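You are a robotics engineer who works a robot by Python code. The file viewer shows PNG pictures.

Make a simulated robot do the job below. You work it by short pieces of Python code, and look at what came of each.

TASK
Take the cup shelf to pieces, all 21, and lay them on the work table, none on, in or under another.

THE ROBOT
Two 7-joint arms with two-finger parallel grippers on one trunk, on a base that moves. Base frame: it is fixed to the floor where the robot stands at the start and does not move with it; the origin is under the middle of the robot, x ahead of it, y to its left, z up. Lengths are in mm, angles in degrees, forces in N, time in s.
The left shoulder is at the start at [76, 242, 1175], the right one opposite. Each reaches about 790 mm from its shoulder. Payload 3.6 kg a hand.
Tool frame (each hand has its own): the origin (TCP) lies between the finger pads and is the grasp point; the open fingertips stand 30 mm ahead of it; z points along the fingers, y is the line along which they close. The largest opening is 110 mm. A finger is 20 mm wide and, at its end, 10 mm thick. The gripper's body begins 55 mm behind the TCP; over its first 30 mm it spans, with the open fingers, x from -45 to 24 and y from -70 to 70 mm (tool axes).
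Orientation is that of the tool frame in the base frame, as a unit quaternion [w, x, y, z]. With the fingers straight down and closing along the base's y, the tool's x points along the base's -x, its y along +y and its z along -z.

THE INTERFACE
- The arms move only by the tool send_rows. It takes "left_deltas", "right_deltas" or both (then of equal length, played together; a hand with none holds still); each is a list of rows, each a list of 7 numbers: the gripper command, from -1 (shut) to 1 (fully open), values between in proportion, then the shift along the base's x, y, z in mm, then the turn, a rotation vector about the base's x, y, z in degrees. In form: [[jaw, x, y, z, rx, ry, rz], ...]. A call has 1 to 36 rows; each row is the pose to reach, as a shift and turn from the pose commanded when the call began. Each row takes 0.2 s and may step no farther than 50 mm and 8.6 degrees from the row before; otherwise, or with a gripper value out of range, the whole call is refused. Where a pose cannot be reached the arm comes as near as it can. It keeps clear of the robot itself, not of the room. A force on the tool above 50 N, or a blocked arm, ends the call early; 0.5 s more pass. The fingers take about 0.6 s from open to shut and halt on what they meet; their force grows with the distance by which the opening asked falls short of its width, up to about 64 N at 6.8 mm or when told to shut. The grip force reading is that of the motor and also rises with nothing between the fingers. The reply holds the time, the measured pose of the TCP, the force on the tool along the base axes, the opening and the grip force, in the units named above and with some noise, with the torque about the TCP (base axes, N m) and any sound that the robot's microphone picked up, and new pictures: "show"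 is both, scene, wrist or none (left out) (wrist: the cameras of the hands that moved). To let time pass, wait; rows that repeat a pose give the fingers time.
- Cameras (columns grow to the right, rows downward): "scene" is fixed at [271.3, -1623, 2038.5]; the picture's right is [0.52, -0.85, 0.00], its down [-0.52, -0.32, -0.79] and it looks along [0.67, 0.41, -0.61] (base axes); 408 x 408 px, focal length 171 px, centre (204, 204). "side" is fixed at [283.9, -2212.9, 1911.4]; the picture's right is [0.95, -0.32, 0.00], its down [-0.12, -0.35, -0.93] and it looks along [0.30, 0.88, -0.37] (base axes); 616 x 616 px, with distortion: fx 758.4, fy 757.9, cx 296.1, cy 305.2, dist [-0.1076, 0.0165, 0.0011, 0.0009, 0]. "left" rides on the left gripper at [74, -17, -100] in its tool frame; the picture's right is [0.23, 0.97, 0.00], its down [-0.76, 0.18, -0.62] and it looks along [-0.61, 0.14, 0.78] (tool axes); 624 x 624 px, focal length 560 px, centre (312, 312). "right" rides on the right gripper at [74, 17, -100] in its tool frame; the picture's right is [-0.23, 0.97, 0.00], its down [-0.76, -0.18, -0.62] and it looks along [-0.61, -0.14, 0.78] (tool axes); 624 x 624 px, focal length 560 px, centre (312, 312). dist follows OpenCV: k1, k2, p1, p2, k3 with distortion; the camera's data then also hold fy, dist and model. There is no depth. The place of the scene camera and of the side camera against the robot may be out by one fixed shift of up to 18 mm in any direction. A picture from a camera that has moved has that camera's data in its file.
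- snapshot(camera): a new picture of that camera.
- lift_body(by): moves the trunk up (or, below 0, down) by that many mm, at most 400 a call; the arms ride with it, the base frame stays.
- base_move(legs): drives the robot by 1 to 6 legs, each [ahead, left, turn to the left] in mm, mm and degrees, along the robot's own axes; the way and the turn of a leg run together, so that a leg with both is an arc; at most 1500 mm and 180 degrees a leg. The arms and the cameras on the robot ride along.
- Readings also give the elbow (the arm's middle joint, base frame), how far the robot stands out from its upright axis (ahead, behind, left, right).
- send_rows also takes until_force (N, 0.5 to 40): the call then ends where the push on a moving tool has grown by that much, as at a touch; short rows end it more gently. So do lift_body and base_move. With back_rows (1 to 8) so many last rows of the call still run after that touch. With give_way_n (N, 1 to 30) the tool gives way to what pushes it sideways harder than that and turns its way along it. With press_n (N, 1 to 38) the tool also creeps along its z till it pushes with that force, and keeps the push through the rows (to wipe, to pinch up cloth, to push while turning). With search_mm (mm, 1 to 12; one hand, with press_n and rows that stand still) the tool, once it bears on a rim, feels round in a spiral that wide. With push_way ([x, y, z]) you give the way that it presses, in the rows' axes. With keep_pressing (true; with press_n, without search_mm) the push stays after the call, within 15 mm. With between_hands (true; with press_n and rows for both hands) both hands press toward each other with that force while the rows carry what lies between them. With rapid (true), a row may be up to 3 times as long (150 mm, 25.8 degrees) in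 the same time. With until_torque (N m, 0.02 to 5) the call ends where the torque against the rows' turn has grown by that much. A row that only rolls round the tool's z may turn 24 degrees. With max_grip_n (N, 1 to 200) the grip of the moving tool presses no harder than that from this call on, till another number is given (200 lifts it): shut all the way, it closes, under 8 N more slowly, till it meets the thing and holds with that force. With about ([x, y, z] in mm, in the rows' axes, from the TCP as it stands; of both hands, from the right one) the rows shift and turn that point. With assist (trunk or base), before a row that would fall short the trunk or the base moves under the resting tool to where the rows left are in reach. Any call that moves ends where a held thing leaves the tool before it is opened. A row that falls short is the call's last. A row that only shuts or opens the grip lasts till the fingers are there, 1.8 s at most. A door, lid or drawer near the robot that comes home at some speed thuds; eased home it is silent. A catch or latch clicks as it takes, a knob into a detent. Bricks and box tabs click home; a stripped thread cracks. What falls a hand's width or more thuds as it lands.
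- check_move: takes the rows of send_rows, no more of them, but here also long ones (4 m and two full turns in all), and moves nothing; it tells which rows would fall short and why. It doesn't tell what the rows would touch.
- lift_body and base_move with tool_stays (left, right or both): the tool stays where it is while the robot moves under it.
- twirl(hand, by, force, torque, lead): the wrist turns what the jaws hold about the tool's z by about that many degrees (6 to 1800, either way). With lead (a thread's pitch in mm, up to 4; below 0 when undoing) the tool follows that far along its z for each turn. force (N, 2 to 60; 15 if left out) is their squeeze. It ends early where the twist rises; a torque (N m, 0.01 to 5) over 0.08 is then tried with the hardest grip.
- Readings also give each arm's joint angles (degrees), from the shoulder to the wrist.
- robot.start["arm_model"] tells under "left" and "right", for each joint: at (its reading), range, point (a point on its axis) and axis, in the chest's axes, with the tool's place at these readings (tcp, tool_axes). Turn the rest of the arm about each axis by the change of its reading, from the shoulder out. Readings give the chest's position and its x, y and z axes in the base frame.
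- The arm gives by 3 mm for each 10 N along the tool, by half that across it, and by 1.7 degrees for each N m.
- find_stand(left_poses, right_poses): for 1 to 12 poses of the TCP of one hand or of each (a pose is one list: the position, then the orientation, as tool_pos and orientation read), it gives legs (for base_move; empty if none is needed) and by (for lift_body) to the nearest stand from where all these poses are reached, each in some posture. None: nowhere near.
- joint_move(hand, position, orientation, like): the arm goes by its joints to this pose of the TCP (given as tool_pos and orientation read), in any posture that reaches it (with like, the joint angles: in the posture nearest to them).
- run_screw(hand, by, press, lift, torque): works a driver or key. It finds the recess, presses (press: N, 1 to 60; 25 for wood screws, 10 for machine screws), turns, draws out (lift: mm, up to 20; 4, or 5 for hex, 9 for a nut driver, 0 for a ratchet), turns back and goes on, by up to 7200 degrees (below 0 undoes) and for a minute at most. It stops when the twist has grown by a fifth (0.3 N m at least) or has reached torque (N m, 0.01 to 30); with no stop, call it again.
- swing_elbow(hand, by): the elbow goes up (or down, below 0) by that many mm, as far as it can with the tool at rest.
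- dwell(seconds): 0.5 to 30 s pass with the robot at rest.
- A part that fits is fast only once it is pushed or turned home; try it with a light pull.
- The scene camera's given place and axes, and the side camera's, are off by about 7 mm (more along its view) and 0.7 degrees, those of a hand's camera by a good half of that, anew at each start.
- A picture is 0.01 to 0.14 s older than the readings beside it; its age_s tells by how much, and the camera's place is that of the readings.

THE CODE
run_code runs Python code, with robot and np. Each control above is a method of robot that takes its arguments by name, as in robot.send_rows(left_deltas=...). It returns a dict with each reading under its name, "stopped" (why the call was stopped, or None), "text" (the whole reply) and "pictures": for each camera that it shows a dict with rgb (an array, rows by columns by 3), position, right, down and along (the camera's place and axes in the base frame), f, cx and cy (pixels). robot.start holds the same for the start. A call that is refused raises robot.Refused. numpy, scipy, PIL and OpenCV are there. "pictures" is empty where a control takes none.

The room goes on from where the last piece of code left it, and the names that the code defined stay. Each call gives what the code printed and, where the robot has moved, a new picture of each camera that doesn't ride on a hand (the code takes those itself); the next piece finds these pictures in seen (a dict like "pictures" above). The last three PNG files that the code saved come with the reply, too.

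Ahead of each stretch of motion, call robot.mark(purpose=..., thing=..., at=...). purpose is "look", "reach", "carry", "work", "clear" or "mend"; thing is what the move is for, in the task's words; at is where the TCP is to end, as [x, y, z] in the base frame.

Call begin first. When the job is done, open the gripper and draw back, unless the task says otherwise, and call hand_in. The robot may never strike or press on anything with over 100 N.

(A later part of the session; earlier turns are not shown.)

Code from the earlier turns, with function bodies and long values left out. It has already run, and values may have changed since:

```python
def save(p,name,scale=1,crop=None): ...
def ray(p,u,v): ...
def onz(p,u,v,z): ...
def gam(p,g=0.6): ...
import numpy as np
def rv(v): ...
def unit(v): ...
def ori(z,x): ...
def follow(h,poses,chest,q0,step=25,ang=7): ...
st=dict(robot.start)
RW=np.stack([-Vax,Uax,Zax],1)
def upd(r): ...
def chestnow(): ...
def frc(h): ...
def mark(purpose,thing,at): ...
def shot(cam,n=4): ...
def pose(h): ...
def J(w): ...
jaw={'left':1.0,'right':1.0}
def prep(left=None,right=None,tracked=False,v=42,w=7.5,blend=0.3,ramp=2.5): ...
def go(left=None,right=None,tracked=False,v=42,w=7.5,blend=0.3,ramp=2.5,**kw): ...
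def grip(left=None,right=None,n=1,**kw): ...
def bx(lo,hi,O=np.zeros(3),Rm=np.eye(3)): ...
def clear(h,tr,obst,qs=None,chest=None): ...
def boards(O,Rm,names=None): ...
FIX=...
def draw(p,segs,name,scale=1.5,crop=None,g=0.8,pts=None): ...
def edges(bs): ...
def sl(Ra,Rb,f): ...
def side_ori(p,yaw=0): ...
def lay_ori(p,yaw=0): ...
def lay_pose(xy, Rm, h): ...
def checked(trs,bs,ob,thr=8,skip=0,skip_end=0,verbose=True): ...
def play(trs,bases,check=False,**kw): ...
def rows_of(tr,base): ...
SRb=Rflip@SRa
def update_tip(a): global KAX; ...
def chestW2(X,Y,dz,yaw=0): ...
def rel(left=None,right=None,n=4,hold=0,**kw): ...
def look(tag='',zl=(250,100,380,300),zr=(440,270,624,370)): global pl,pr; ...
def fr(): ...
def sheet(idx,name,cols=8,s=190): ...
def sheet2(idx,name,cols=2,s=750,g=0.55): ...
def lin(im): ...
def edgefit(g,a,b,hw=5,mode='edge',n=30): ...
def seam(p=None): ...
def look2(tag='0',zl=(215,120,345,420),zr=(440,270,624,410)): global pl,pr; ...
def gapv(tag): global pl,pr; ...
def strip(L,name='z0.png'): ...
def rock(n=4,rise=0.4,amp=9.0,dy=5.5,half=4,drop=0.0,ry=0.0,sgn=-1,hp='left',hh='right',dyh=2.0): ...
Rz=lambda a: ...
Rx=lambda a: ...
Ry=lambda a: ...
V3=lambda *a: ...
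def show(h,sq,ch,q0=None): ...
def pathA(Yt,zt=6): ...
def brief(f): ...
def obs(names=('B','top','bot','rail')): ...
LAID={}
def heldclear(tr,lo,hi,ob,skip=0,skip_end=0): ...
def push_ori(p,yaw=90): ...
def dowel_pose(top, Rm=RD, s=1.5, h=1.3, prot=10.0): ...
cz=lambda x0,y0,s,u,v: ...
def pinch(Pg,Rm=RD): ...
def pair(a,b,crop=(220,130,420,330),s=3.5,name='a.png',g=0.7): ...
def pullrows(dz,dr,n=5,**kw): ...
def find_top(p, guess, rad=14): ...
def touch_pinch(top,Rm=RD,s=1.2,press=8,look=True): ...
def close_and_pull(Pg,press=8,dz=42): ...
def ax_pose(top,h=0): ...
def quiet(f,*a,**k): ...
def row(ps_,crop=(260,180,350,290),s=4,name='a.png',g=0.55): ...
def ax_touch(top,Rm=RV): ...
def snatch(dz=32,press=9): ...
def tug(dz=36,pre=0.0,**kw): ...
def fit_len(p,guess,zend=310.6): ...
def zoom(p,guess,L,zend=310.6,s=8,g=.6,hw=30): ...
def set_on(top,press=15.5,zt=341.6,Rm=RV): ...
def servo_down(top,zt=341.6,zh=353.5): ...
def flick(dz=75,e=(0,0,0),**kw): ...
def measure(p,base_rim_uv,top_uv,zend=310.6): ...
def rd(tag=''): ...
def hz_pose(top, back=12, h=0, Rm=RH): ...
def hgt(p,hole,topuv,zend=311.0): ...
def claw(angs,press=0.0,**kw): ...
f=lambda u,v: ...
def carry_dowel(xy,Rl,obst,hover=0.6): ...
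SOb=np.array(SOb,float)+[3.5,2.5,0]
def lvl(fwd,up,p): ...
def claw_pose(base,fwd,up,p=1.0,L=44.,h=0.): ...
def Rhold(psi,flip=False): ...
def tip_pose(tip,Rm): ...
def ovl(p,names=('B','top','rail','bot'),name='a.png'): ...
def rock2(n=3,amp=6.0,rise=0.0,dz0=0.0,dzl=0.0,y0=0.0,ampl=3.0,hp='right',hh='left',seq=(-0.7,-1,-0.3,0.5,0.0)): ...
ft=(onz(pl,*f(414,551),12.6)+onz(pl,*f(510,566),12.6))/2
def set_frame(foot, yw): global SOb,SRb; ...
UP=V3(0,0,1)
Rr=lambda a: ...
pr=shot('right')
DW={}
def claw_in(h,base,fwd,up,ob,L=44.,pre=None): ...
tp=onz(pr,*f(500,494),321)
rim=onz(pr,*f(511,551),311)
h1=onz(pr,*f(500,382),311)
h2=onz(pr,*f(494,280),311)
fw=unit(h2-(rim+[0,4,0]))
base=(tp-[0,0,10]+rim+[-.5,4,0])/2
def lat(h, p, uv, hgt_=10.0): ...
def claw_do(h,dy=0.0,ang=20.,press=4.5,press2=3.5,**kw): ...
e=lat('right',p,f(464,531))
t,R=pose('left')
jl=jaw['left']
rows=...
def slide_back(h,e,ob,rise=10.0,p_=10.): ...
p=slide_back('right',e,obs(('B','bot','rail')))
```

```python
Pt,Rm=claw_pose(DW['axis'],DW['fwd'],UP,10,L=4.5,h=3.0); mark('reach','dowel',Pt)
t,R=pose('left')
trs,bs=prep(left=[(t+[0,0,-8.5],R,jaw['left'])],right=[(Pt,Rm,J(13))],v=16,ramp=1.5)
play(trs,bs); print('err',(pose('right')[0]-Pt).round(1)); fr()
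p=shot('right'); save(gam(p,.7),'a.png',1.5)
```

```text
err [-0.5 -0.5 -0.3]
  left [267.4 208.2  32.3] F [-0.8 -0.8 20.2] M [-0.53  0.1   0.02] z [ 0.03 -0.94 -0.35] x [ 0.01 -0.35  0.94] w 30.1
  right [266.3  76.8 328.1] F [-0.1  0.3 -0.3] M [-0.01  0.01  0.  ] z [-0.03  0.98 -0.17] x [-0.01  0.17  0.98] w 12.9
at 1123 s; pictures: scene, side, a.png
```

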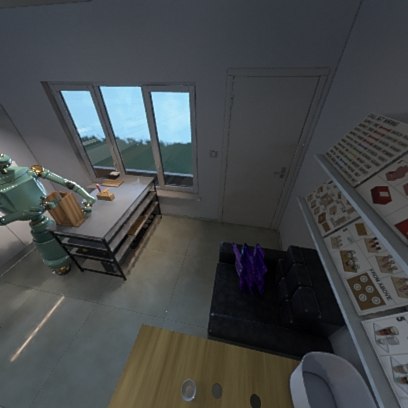

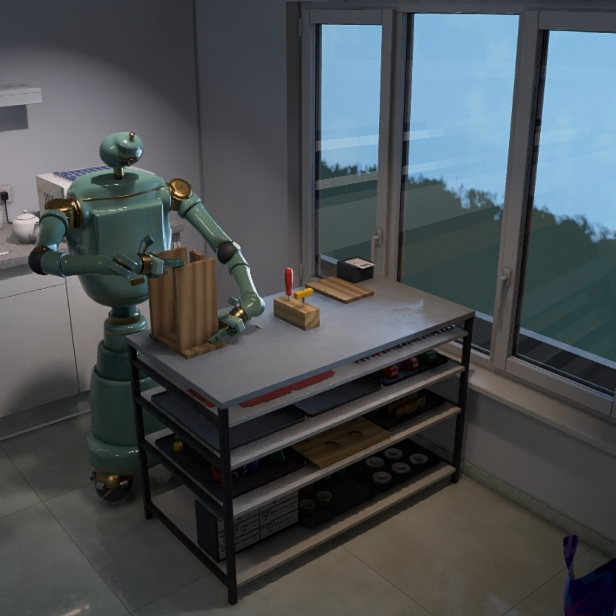

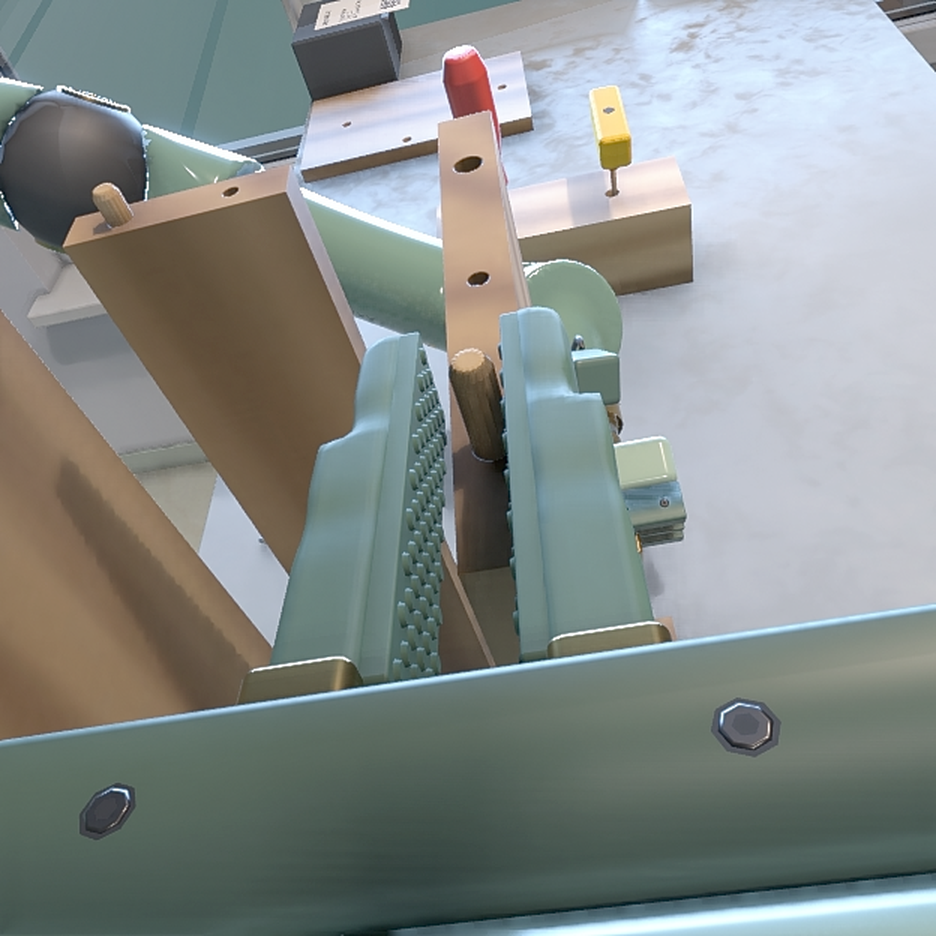

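```python
def pluck(h,dy=0.,dz=0.,rise=24.):
    t,R=pose(h); up=DW['up']; mark('work','dowel',t+up*rise); jaw[h]=-1
    e_=R@np.array([0,dy,dz]); e_=e_-up*(e_@up)
    r=quiet(rel,**{h:e_},n=1); print('pinch',st[h+'_gripper_width'],frc(h).round(1))
    if st[h+'_gripper_width']<4.5: return False
    r=quiet(rel,**{h:up*rise},n=3); print('out',r['stopped'],st[h+'_gripper_width'],frc(h).round(1))
    return st[h+'_gripper_width']>4.5 and not r['stopped']
t,R=pose('right'); rim=onz(p,*f(490,460),311); c0=rim+[-.4,4,0]; e2=R.T@(c0+[0,0,12]-t); print(e2)
ok=pluck('right',dy=float(e2[1]),dz=float(e2[2]-25.5))
p=shot('right'); save(gam(p,.7),'a.png',1.5); fr()
ch=chestnow()
for xy in((345,50),(345,100),(380,50),(330,40)):
    for yaw in(90,130,170):
        Rl=lay_ori(10,yaw); Pl=lay_pose(xy,Rl,.6); qs,w,e_=follow('right',[(Pl+[0,-20,200],sl(pose('right')[1],Rl,.7)),(Pl,Rl)],ch,st['right_joint angles'])
        print(xy,yaw,round(w),round(e_,1),qs[-1].round(0),clear('right',[(Pl,Rl,-.8)],obs(),qs[-1:],ch)[1:4])
```

```text
[-1.68 -0.09 23.01]
pinch 6.0 [ 0.4  0.1 -0.2]
out None 6.0 [-0.6 -0.5 -0.3]
  left [267.9 207.3  33.1] F [ 0.   0.3 21.5] M [-0.55  0.16 -0.02] z [ 0.03 -0.94 -0.35] x [ 0.01 -0.35  0.94] w 30.1
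  right [266.2  76.1 352.9] F [-0.6 -0.5 -0.3] M [ 0.02  0.02 -0.01] z [-0.04  0.98 -0.17] x [-0.01  0.17  0.98] w 6.0
(345, 50) 90 10 33.2 [  80.  -10. -115.   19. -107.   86.  -82.] [(('finger', 'table'), -1.2, 0), (('body', 'top'), 0.9, 0), (('finger', 'B'), 18.5, 0)]
(345, 50) 130 0 13.1 [  76.  -18. -109.    2. -111.   79. -129.] [(('cam', 'top'), -7.6, 0), (('arm', 'bot'), -5.6, 0), (('finger', 'table'), -1.2, 0)]
(345, 50) 170 17 0.0 [  81.   -1. -110.   35. -111.   70. -149.] [(('cam', 'top'), -7.6, 0), (('body', 'top'), -2.0, 0), (('finger', 'table'), -1.2, 0)]
(345, 100) 90 8 53.4 [  82.  -15. -121.   19. -100.   85.  -79.] [(('finger', 'table'), -1.2, 0), (('body', 'top'), 1.4, 0), (('arm', 'bot'), 3.9, 0)]
(345, 100) 130 0 26.9 [  76.  -22. -114.    2. -107.   80. -124.] [(('arm', 'bot'), -29.6, 0), (('body', 'top'), -7.6, 0), (('cam', 'top'), -7.4, 0)]
(345, 100) 170 4 3.9 [  76.  -18. -107.    6. -109.   73. -162.] [(('arm', 'bot'), -13.7, 0), (('cam', 'top'), -7.7, 0), (('body', 'top'), -7.6, 0)]
(380, 50) 90 5 70.0 [  81.  -14. -128.    9.  -87.   83.  -90.] [(('finger', 'table'), -1.2, 0), (('arm', 'bot'), 17.4, 0), (('body', 'top'), 35.8, 0)]
(380, 50) 130 0 44.1 [  77.  -16. -123.    2.  -93.   78. -130.] [(('finger', 'table'), -1.2, 0), (('arm', 'bot'), 7.6, 0), (('cam', 'top'), 20.4, 0)]
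(380, 50) 170 7 27.8 [  80.   -7. -118.   19.  -95.   69. -159.] [(('arm', 'top'), -6.5, 0), (('finger', 'table'), -1.2, 0), (('body', 'top'), 23.2, 0)]
(330, 40) 90 12 15.3 [  79.   -9. -112.   19. -111.   87.  -83.] [(('body', 'top'), -5.7, 0), (('finger', 'table'), -1.2, 0), (('finger', 'B'), 23.5, 0)]
(330, 40) 130 20 0.0 [  81.   -3. -111.   33. -115.   78. -110.] [(('body', 'top'), -7.7, 0), (('cam', 'top'), -7.4, 0), (('finger', 'table'), -1.2, 0)]
(330, 40) 170 22 0.0 [  83.    5. -111.   47. -113.   69. -141.] [(('body', 'top'), -6.4, 0), (('cam', 'top'), -1.6, 0), (('finger', 'table'), -1.2, 0)]
at 1125 s; pictures: scene, side, a.png
```

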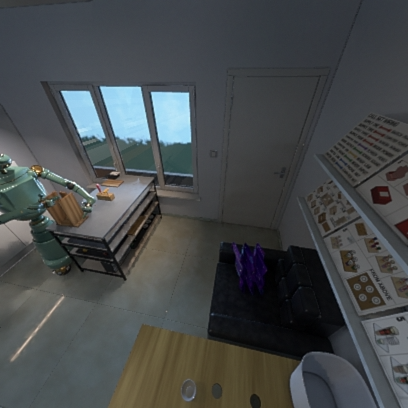

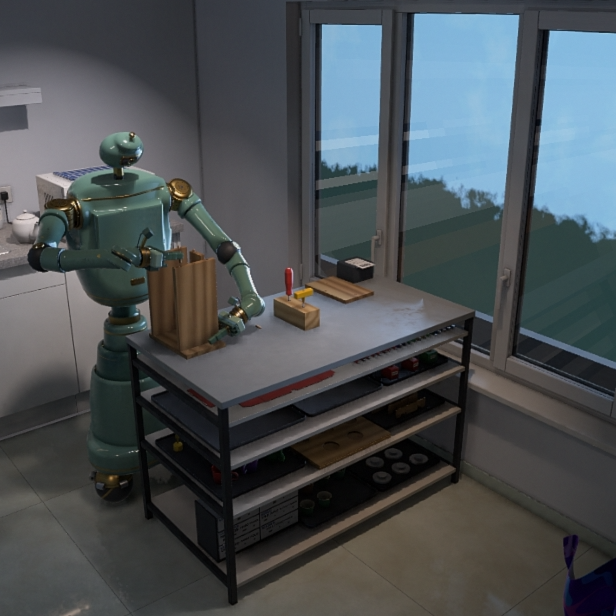

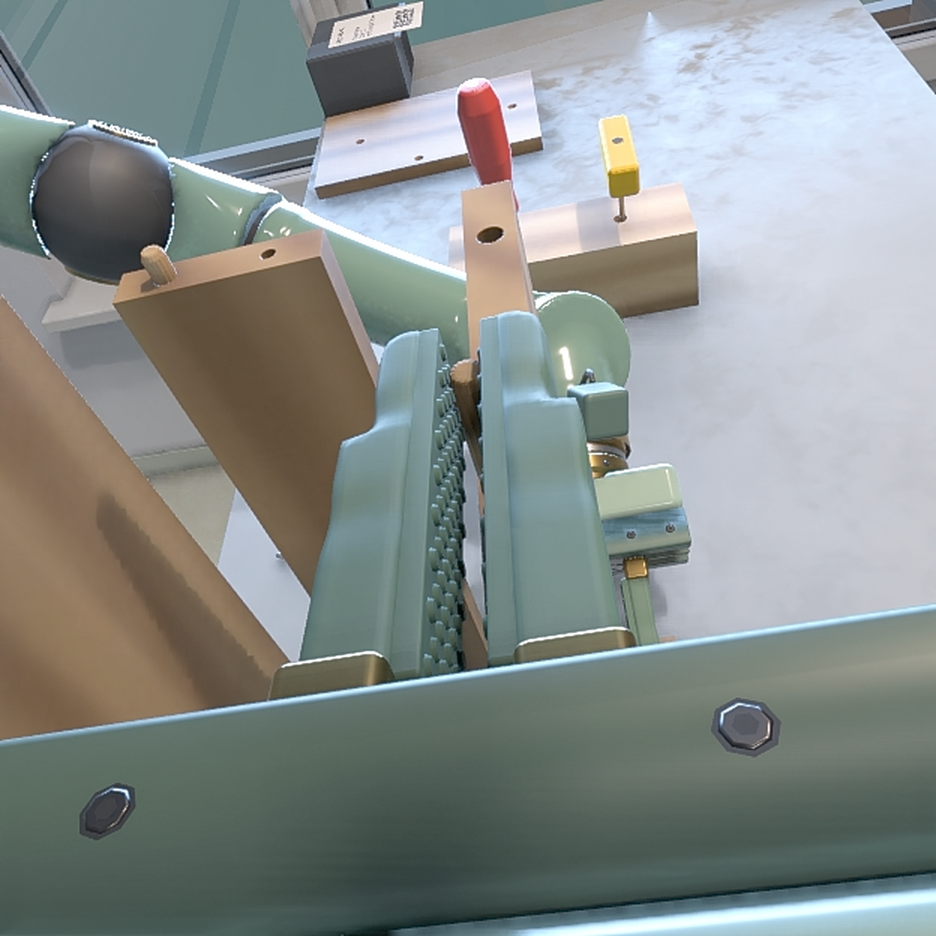

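```python
t,Rt=pose('right'); ob=obs(); ob2={k:v for k,v in ob.items() if k!='table'}
for xy,yaw in(((179,42),92),((179,27),-88)):
    Rl=lay_ori(10,yaw); Pl=lay_pose(xy,Rl,.5)
    if yaw>0: wl=[(t+[-5,-25,8],Rt),(V3(200,5,340),sl(Rt,Rl,.3)),(V3(179,10,200),sl(Rt,Rl,.7)),(Pl+[0,-8,70],Rl),(Pl+[0,0,9],Rl),(Pl,Rl)]
    else: wl=[(t+[-5,-25,8],Rt),(V3(200,5,340),Ry(50)@sl(Rt,lay_ori(10,92),.25)),(V3(179,10,200),rv([0,0,-115])@lay_ori(0,92)),(Pl+[0,-8,70],Rl),(Pl+[0,0,9],Rl),(Pl,Rl)]
    trs,bs=prep(right=wl,v=[25,42,42,42,36,6],ramp=2)
    print(checked(trs,bs,ob2,thr=6,skip=2))
```

```text
right 19 margin 30 err 0.0 [  87.   13. -117.   84. -124.   84.  -40.] [(('body', 'top'), 10.7, 16), (('body', 'bot'), 11.5, 12), (('finger', 'B'), 16.2, 16), (('finger', 'top'), 17.5, 0)]
True
right 37 margin 36 err 0.0 [  73.   31.  -96.   92. -128.   77.  130.] [(('finger', 'top'), 19.0, 0), (('body', 'top'), 29.0, 22), (('finger', 'B'), 32.4, 34), (('body', 'bot'), 36.8, 34)]
True
at 1125 s; pictures: scene, side
```

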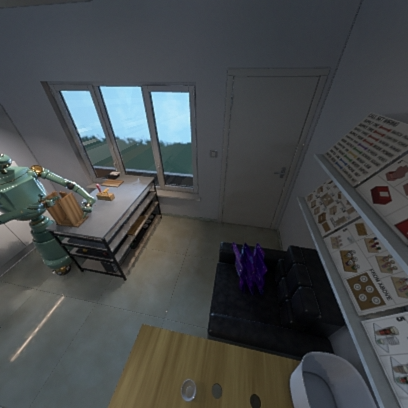

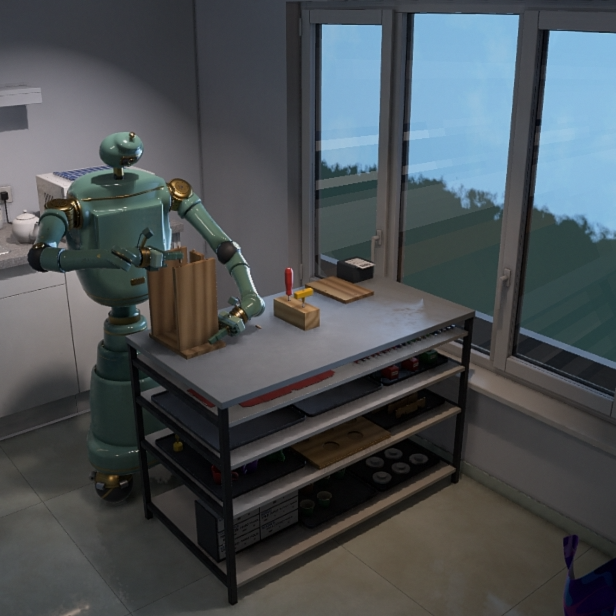

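```python
Rl=lay_ori(10,92); Pl=lay_pose((179,43),Rl,.5); mark('carry','dowel',Pl)
wl=[(t+[-5,-25,8],Rt),(V3(200,5,340),sl(Rt,Rl,.3)),(V3(179,10,200),sl(Rt,Rl,.7)),(Pl+[0,-8,70],Rl),(Pl+[0,0,9],Rl),(Pl,Rl)]
trs,bs=prep(right=wl,v=[25,42,42,42,36,6],ramp=2)
if checked(trs,bs,ob2,thr=6,skip=2): play(trs,bs)
t,R=pose('right'); print(t+R@[10,0,30]); fr()
p=shot('right'); draw(p,edges([FIX['table'],boards(SOb,SRb)['B']]),'a.png')
```

```text
right 19 margin 30 err 0.0 [  87.   12. -117.   84. -124.   84.  -40.] [(('body', 'top'), 10.7, 16), (('body', 'bot'), 11.5, 12), (('finger', 'B'), 15.2, 16), (('finger', 'top'), 17.5, 0)]
[179.    50.36  -2.98]
  left [267.9 207.3  33.1] F [ 1.1  0.2 20.3] M [-0.55  0.12  0.02] z [ 0.03 -0.94 -0.35] x [ 0.01 -0.35  0.94] w 30.1
  right [179.1  45.6  28.5] F [-0.8  0.3  3.2] M [ 0.05  0.04 -0.03] z [ 0.01 -0.17 -0.98] x [-0.03  0.98 -0.17] w 6.0
at 1129 s; pictures: scene, side, a.png
```

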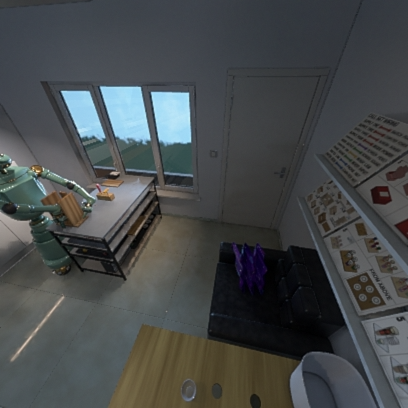

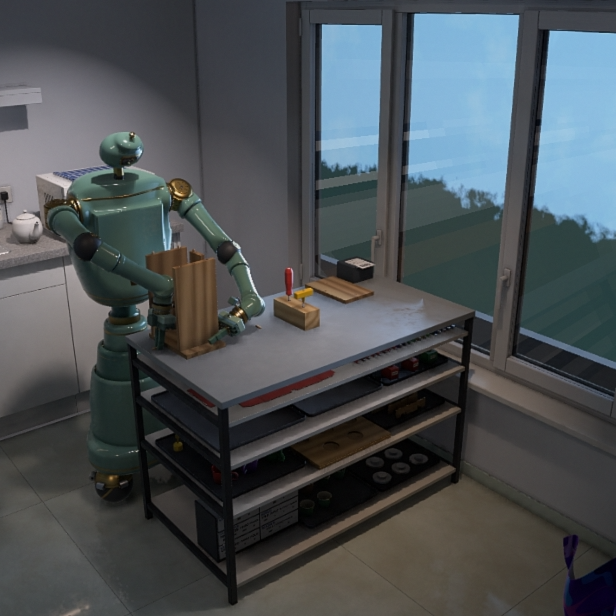

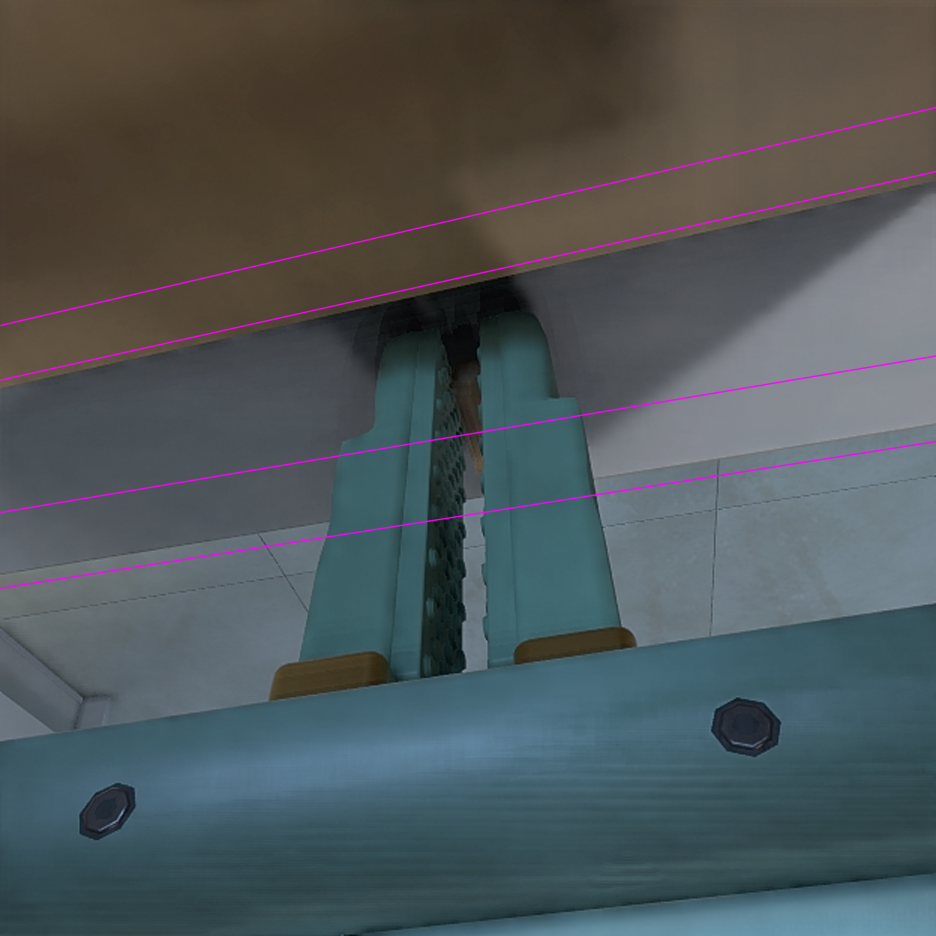

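```python
t,Rt=pose('right'); mark('clear','dowel',t+[0,-10,70])
grip(right=J(12),n=1)
trs,bs=prep(right=[(t+[0,0,9],Rt,J(17)),(t+[0,-12,80],Rt,J(24))],v=[12,35],blend=0.15,ramp=1.5); play(trs,bs)
p=shot('right'); save(gam(p,.7),'b.png',1.5)
fw=Rz(2.3)@V3(0,1,0); RDN=ori([0,0,-1],fw)
Pg=V3(ft[0],ft[1],269)-fw*62; print(Pg); mark('reach','shelf',Pg)
wl=[(V3(181,15,250),Rt,J(30)),(V3(200,45,385),sl(Rt,RDN,.5),J(34)),(Pg+[0,-8,108],RDN,J(34)),(Pg+[0,0,88],RDN,J(34))]
trs,bs=prep(right=wl,v=[42,42,42,25],ramp=2)
if checked(trs,bs,ob2,thr=6): play(trs,bs)
pr=shot('right'); ovl(pr); fr()
```

```text
[262.63 168.48 269.  ]
right 13 margin 16 err 0.0 [ 118.   -7. -105.   48. -100.  112.  -76.] [(('finger', 'top'), 10.4, 12), (('body', 'top'), 10.9, 0), (('body', 'bot'), 11.4, 0), (('arm', 'bot'), 26.6, 0)]
  left [268.  207.5  33.1] F [-0.5  1.2 21.2] M [-0.52  0.11 -0.01] z [ 0.03 -0.94 -0.35] x [ 0.01 -0.35  0.94] w 30.1
  right [262.9 167.6 356.7] F [ 0.4 -0.8  0.2] M [-0.02 -0.02  0.01] z [ 0.    0.01 -1.  ] x [-0.04  1.    0.01] w 33.7
at 1134 s; pictures: scene, side, b.png, a.png
```

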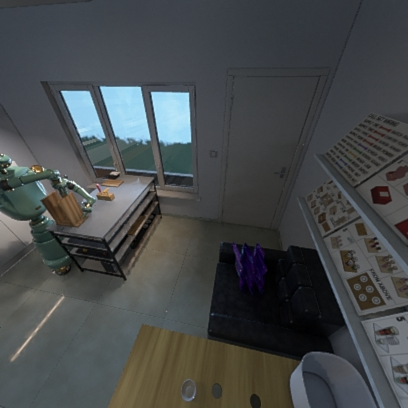

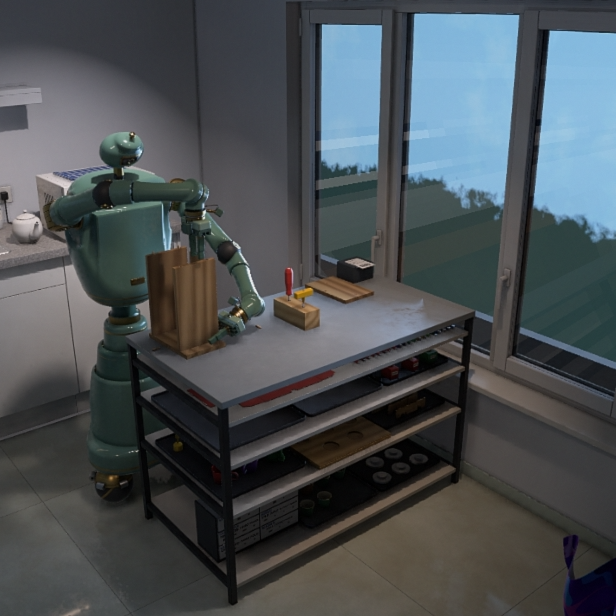

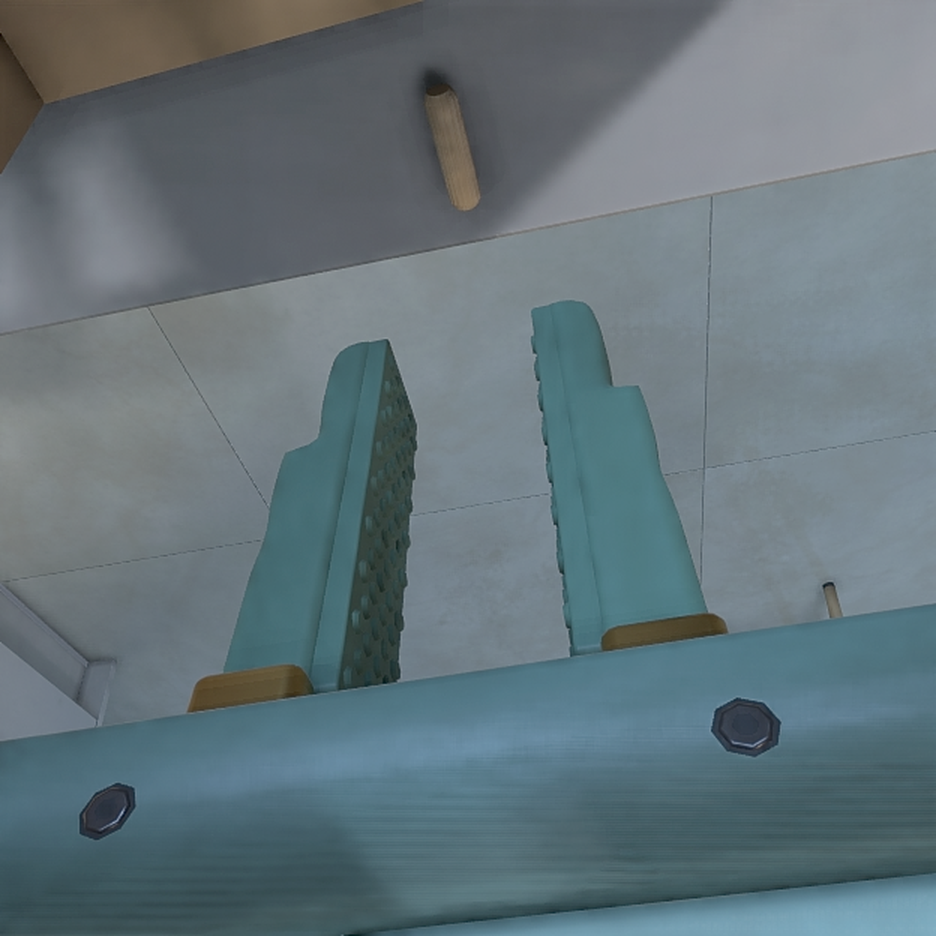

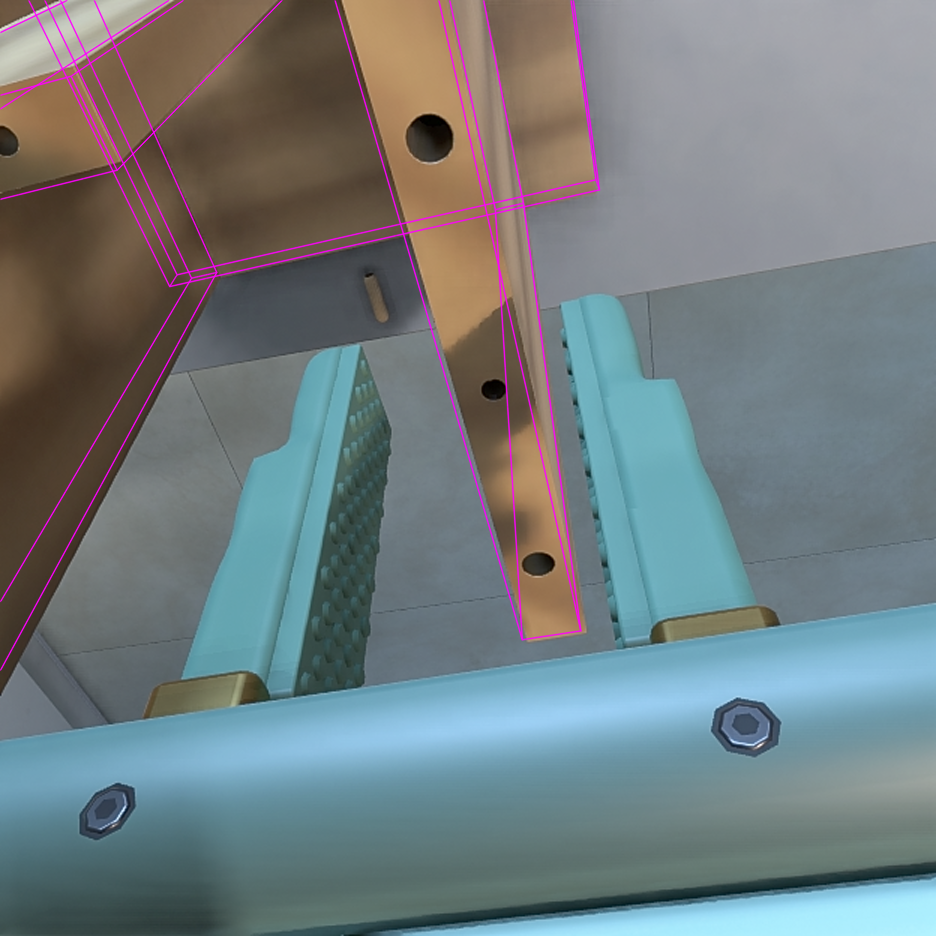

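```python
LAID['dowelR']=bx([172,14,-3],[186,50,6])
ch=chestnow(); qR=np.array(st['right_joint angles']); qL=np.array(st['left_joint angles'])
ob3=obs(('B','bot','rail'))
def hang(P,tilt,spin,yaw=0,tx=0): return np.array(P,float),Rz(yaw)@Rx(tx)@Ry(-tilt)@Rz(spin)@ori([0,0,-1],[0,1,0])
for P,tilt,tx in(((285,110,450),0,0),((235,100,450),13,0),((235,70,450),13,10),((240,40,440),12,20)):
    P0,R0=hang(P,tilt,0,0,tx)
    for sg in(1,-1):
        seq=[(Pg+[0,0,30],RDN),(P0,R0)]+[hang(P0+[0,-32*a/180,0],tilt,sg*a,0,tx) for a in(60,120,179.5)]
        qs,w,e_=follow('right',seq,ch,qR); print(P,tilt,tx,sg,'R',round(w),round(e_,1),qs[-1].round(0))
    base=P0+R0@V3(35,0,256.5); ps_=[claw_pose(base,-R0[:,0],R0[:,2],p_) for p_ in(1,24)]
    t,R=pose('left'); mid=(t+[0,90,90],Ry(90)@side_ori(10))
    for mid in((t+[0,90,110],Ry(90)@side_ori(10)),(t+[0,90,110],Ry(-90)@side_ori(10))):
        qs,w,e_=follow('left',[mid]+ps_,ch,qL); print('   L',base.round(0),round(w),round(e_,1),qs[-1].round(0),clear('left',[(a,b,-.8) for a,b in ps_],ob3,[qs[-2],qs[-1]],ch)[:3])
```

```text
(285, 110, 450) 0 0 1 R 0 302.7 [ 129.   -1. -117.   43.  -90.  121. -172.]
(285, 110, 450) 0 0 -1 R 16 0.0 [ 126.    0. -107.   42. -103.  127.   85.]
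   L [285. 145. 194.] 9 1.7 [ 61.  -2. -65.  11. -40. 110.  22.] [(('body', 'rail'), 6.8, 1), (('cam', 'B'), 9.3, 1), (('cam', 'table'), 22.0, 1)]
   L [285. 145. 194.] 0 466.9 [  51.   -4.  -15.   25.  -86.  105. -172.] [(('body', 'rail'), 6.8, 1), (('cam', 'B'), 9.3, 1), (('cam', 'table'), 22.0, 1)]
(235, 100, 450) 13 0 1 R 0 209.0 [ 138.   15. -112.   80.  -91.   99. -172.]
(235, 100, 450) 13 0 -1 R 17 0.0 [ 130.   17.  -99.   80. -106.  110.  116.]
   L [293. 135. 200.] 18 31.1 [ 62.   2. -61.  20. -43. 105.  16.] [(('cam', 'B'), 11.5, 1), (('body', 'rail'), 13.6, 0), (('cam', 'table'), 24.2, 1)]
   L [293. 135. 200.] 0 545.1 [  59.   -6.  -19.   11.  -84.  114. -172.] [(('cam', 'B'), 11.5, 1), (('body', 'rail'), 13.6, 0), (('arm', 'rail'), 23.7, 1)]
(235, 70, 450) 13 10 1 R 0 201.2 [ 134.   26. -106.   87.  -90.   94. -172.]
(235, 70, 450) 13 10 -1 R 17 0.0 [ 126.   27.  -93.   87. -104.  105.  119.]
   L [293. 148. 210.] 10 1.9 [ 67.  -0. -69.  12. -46. 108.  16.] [(('body', 'rail'), 13.7, 0), (('cam', 'B'), 34.6, 1), (('cam', 'table'), 47.2, 1)]
   L [293. 148. 210.] 0 490.9 [  58.   -1.  -25.   23.  -86.  106. -172.] [(('body', 'rail'), 13.7, 0), (('cam', 'B'), 34.6, 1), (('cam', 'table'), 47.2, 1)]
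(240, 40, 440) 12 20 1 R 0 203.4 [ 127.   36.  -99.   90.  -90.   91. -172.]
(240, 40, 440) 12 20 -1 R 17 0.0 [ 119.   36.  -87.   90. -101.   99.  118.]
   L [293. 159. 216.] 21 0.0 [ 65.  13. -69.  38. -46.  88.  35.] [(('body', 'rail'), 14.3, 0)]
   L [293. 159. 216.] 0 437.3 [  54.    6.  -30.   41.  -86.   95. -172.] [(('body', 'rail'), 14.3, 0)]
at 1134 s; pictures: none, as the robot has not moved
```

```python
hA=onz(pr,*f(429,138),311); hB=onz(pr,*f(538,564),311); fw=unit(hA-hB); print(hA,hB,fw)
RDN=ori([0,0,-1],fw); Pg=hA-fw*35+[0,0,-42]; mark('reach','shelf',Pg)
go(right=[(Pg+[0,0,50],RDN,J(32)),(Pg,RDN,J(24))],v=[28,24],ramp=1.5)
grip(right=-1,n=1); fr()
t,R=pose('right'); BIN=dict(back=R.T@(hA+[0,0,-298.4]-t),front=R.T@(hB+[0,0,-298.4]-t),fw=R.T@fw,dn=R.T@V3(0,0,-1)); print(BIN)
mark('work','shelf',t+[0,0,25])
r=quiet(rel,left=[0,0,-8],right=[0,0,13],n=4); fr()
pl=shot('left'); save(gam(pl,.7),'a.png',1.5)
```

```text
[262.17 204.75 311.  ] [266.48 101.04 311.  ] [-0.04  1.    0.  ]
  left [267.9 207.5  33.1] F [-0.3  0.5 20.9] M [-0.48  0.13 -0.02] z [ 0.03 -0.94 -0.35] x [ 0.01 -0.35  0.94] w 30.1
  right [264.8 170.5 267.9] F [-0.3 -1.2  0.4] M [ 0.04  0.06 -0.07] z [ 0.  0. -1.] x [-0.04  1.    0.  ] w 15.8
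{'back': array([ 35.31,  -0.15, 256.29]), 'front': array([-68.48,  -0.08, 256.17]), 'fw': array([ 1., -0.,  0.]), 'dn': array([-0.,  0.,  1.])}
  left [269.1 208.4  31.4] F [-4.6  1.8 38.7] M [-0.88  0.15  0.02] z [ 0.03 -0.94 -0.33] x [ 0.01 -0.33  0.94] w 30.3
  right [265.3 169.4 268.6] F [ -0.7   2.2 -35. ] M [ 0.13 -0.05 -0.22] z [ 0.  0. -1.] x [-0.04  1.    0.  ] w 15.8
at 1137 s; pictures: scene, side, a.png
```

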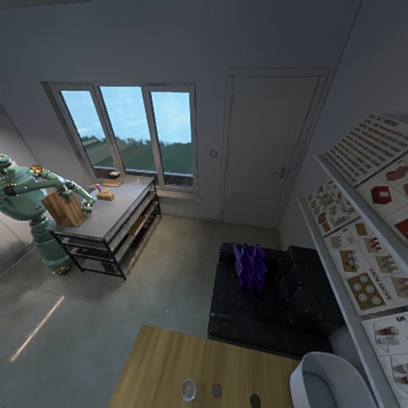

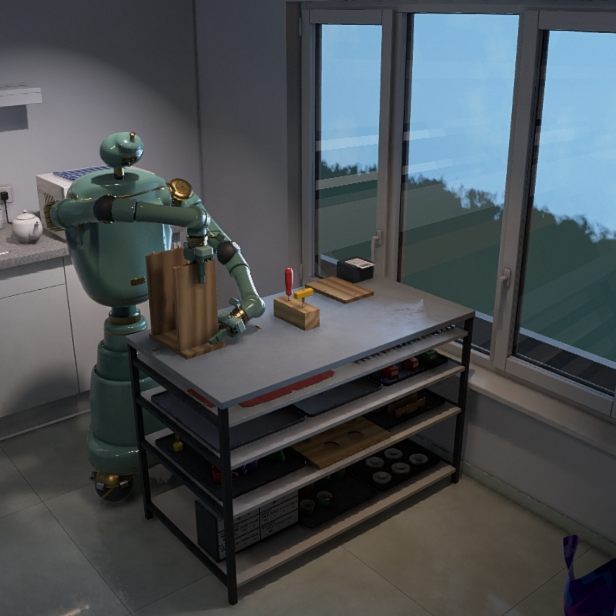

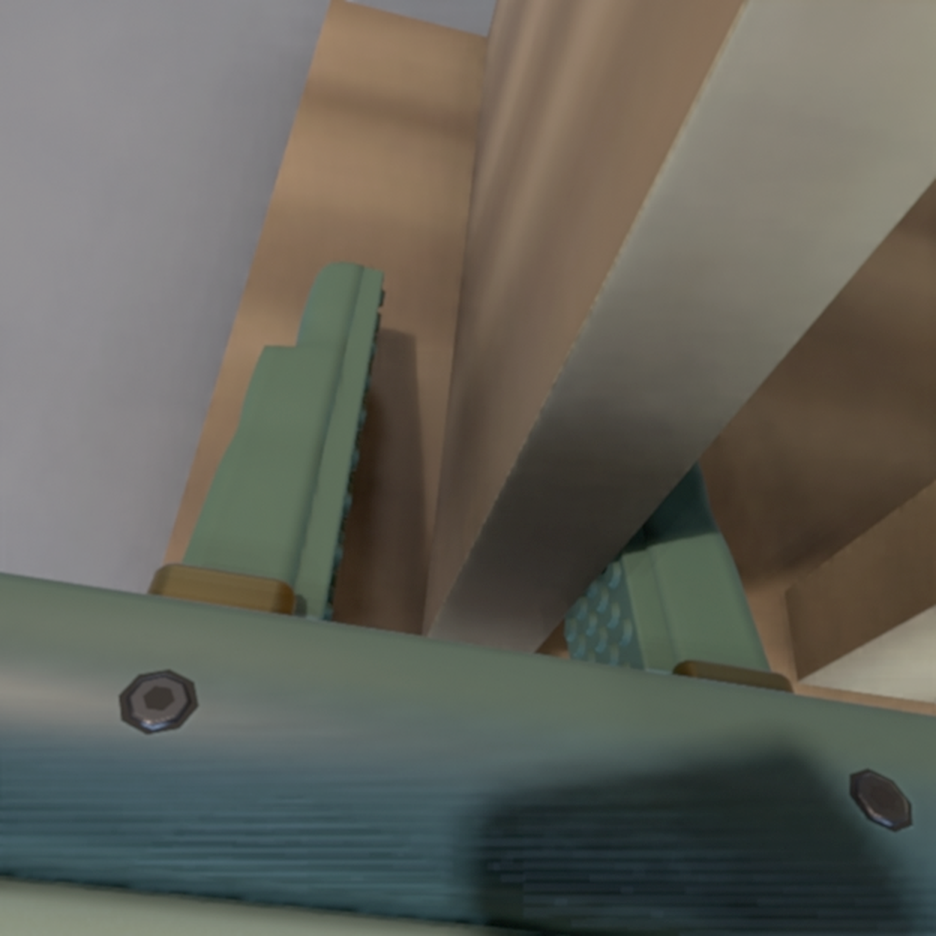

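```python
r=quiet(rel,left=[1,0,-1.5],right=[0,0,3],n=2); fr()
pl=shot('left'); save(gam(pl,.7),'a.png',1.5)
```

```text
left [272.1 206.2  32. ] F [-6.7  3.3 42.9] M [-0.92  0.2   0.01] z [ 0.04 -0.94 -0.33] x [ 0.01 -0.33  0.94] w 30.3
  right [265.6 167.6 270.1] F [  2.4  -2.1 -43.4] M [ 0.19 -0.12 -0.17] z [ 0.  0. -1.] x [-0.04  1.    0.  ] w 15.9
at 1138 s; pictures: scene, side, a.png
```

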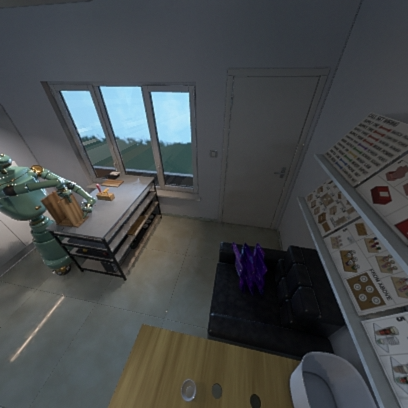

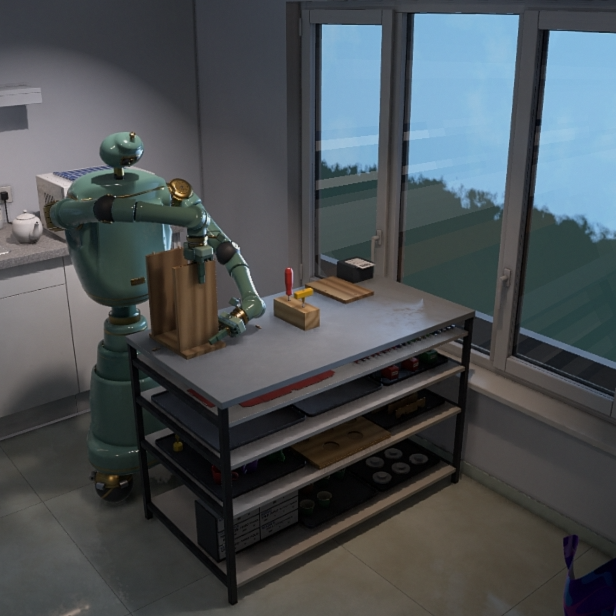

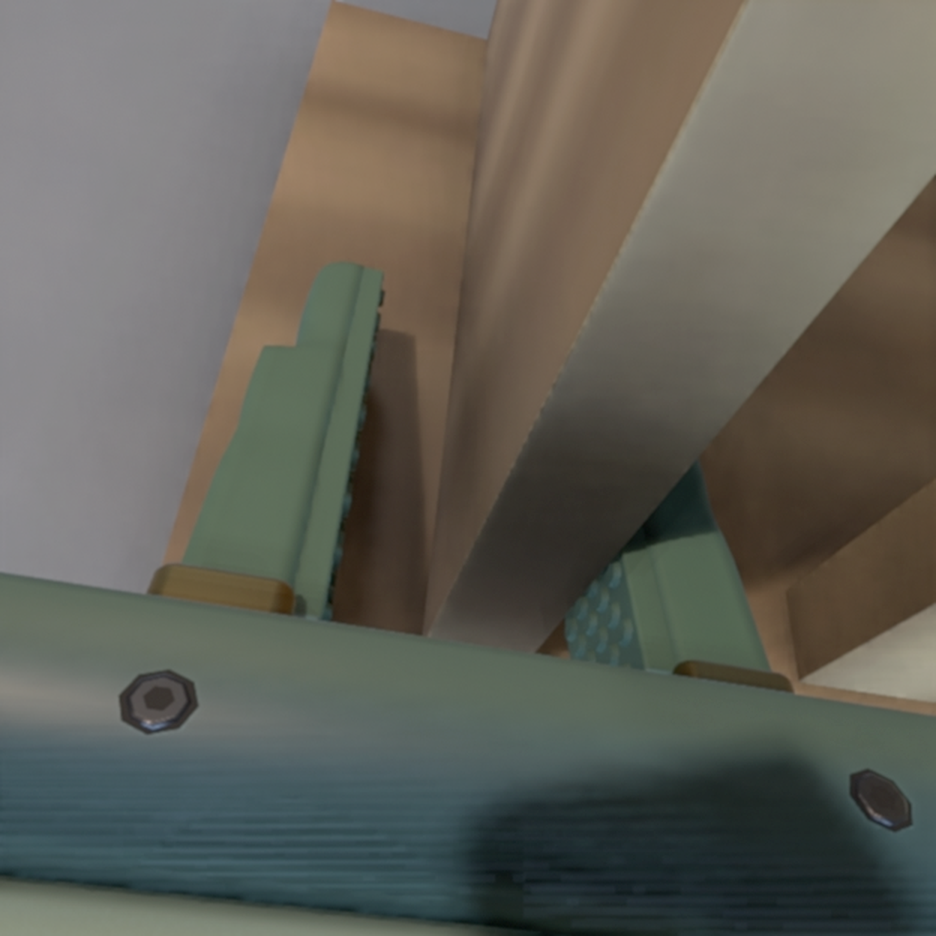

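```python
r=rock2(n=3,amp=6,dz0=-2.0,dzl=0.8,ampl=0,seq=(-0.7,-1,0.3,0.6,0.0)); fr()
pl=shot('left'); save(gam(pl,.7),'a.png',1.5)
```

```text
[]
  left [270.7 206.   31.6] F [-1.2  0.5 39.6] M [-0.97  0.17  0.01] z [ 0.04 -0.94 -0.33] x [ 0.01 -0.33  0.94] w 29.8
  right [265.3 168.4 271.9] F [  1.8  -1.9 -34.9] M [-0.   -0.06 -0.21] z [ 0.01  0.01 -1.  ] x [-0.04  1.    0.01] w 15.8
at 1142 s; pictures: scene, side, a.png
```

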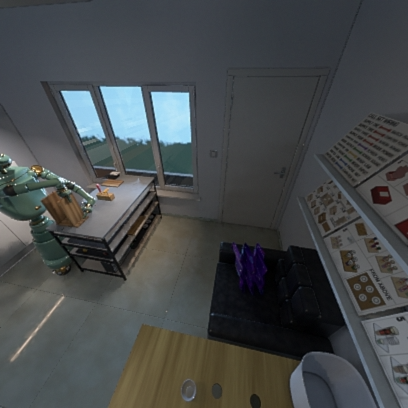

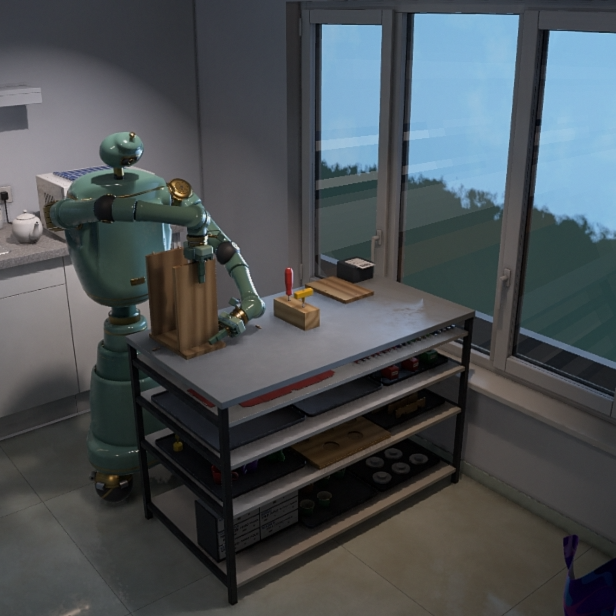

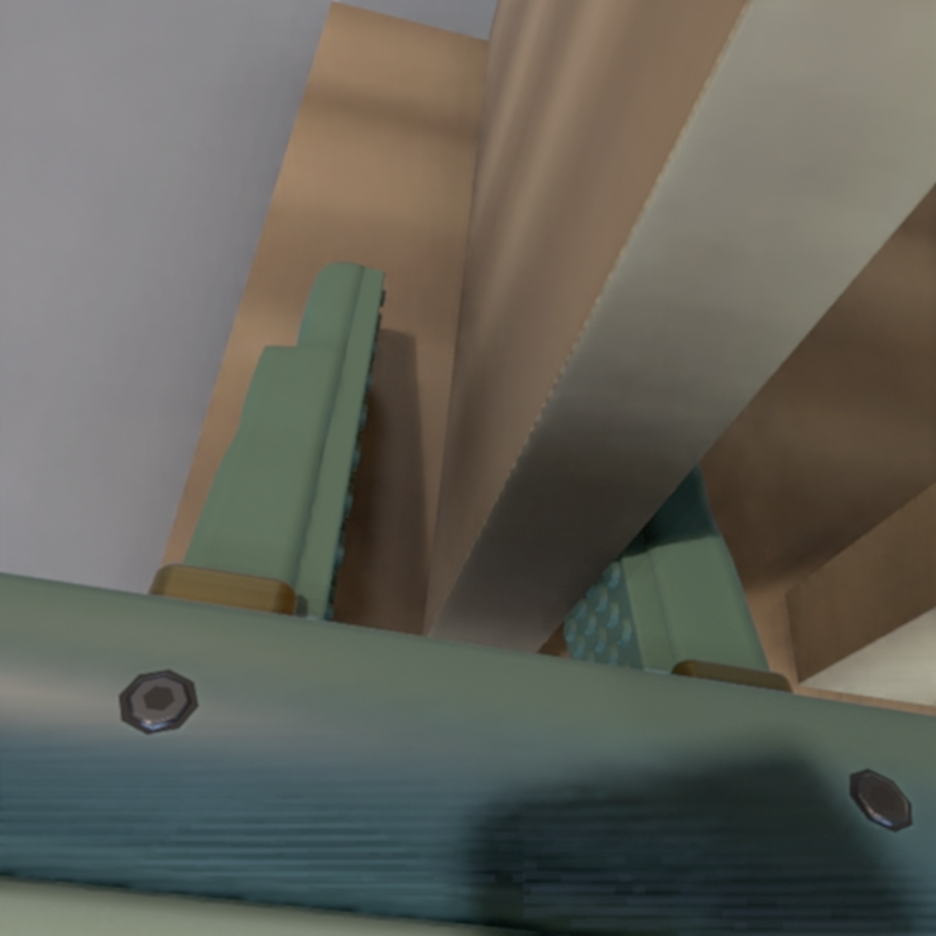

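```python
p1=pl
r=rock2(n=5,amp=9,dz0=0.5,rise=0.4,dzl=0.0,ampl=0,seq=(-0.7,-1,0.2,0.6,0.0)); fr()
pl=shot('left'); save(gam(pl,.7),'a.png',1.5); print(pose('right')[0])
```

```text
[]
  left [270.4 205.2  33. ] F [-0.5  0.1 36.3] M [-0.92  0.18  0.06] z [ 0.04 -0.94 -0.33] x [ 0.01 -0.33  0.94] w 30.0
  right [263.7 169.8 283.9] F [ 1.5  0.3 -6. ] M [ 0.16 -0.17 -0.05] z [ 0.01  0.   -1.  ] x [-0.04  1.    0.  ] w 15.8
[263.93 170.64 285.88]
at 1147 s; pictures: scene, side, a.png
```

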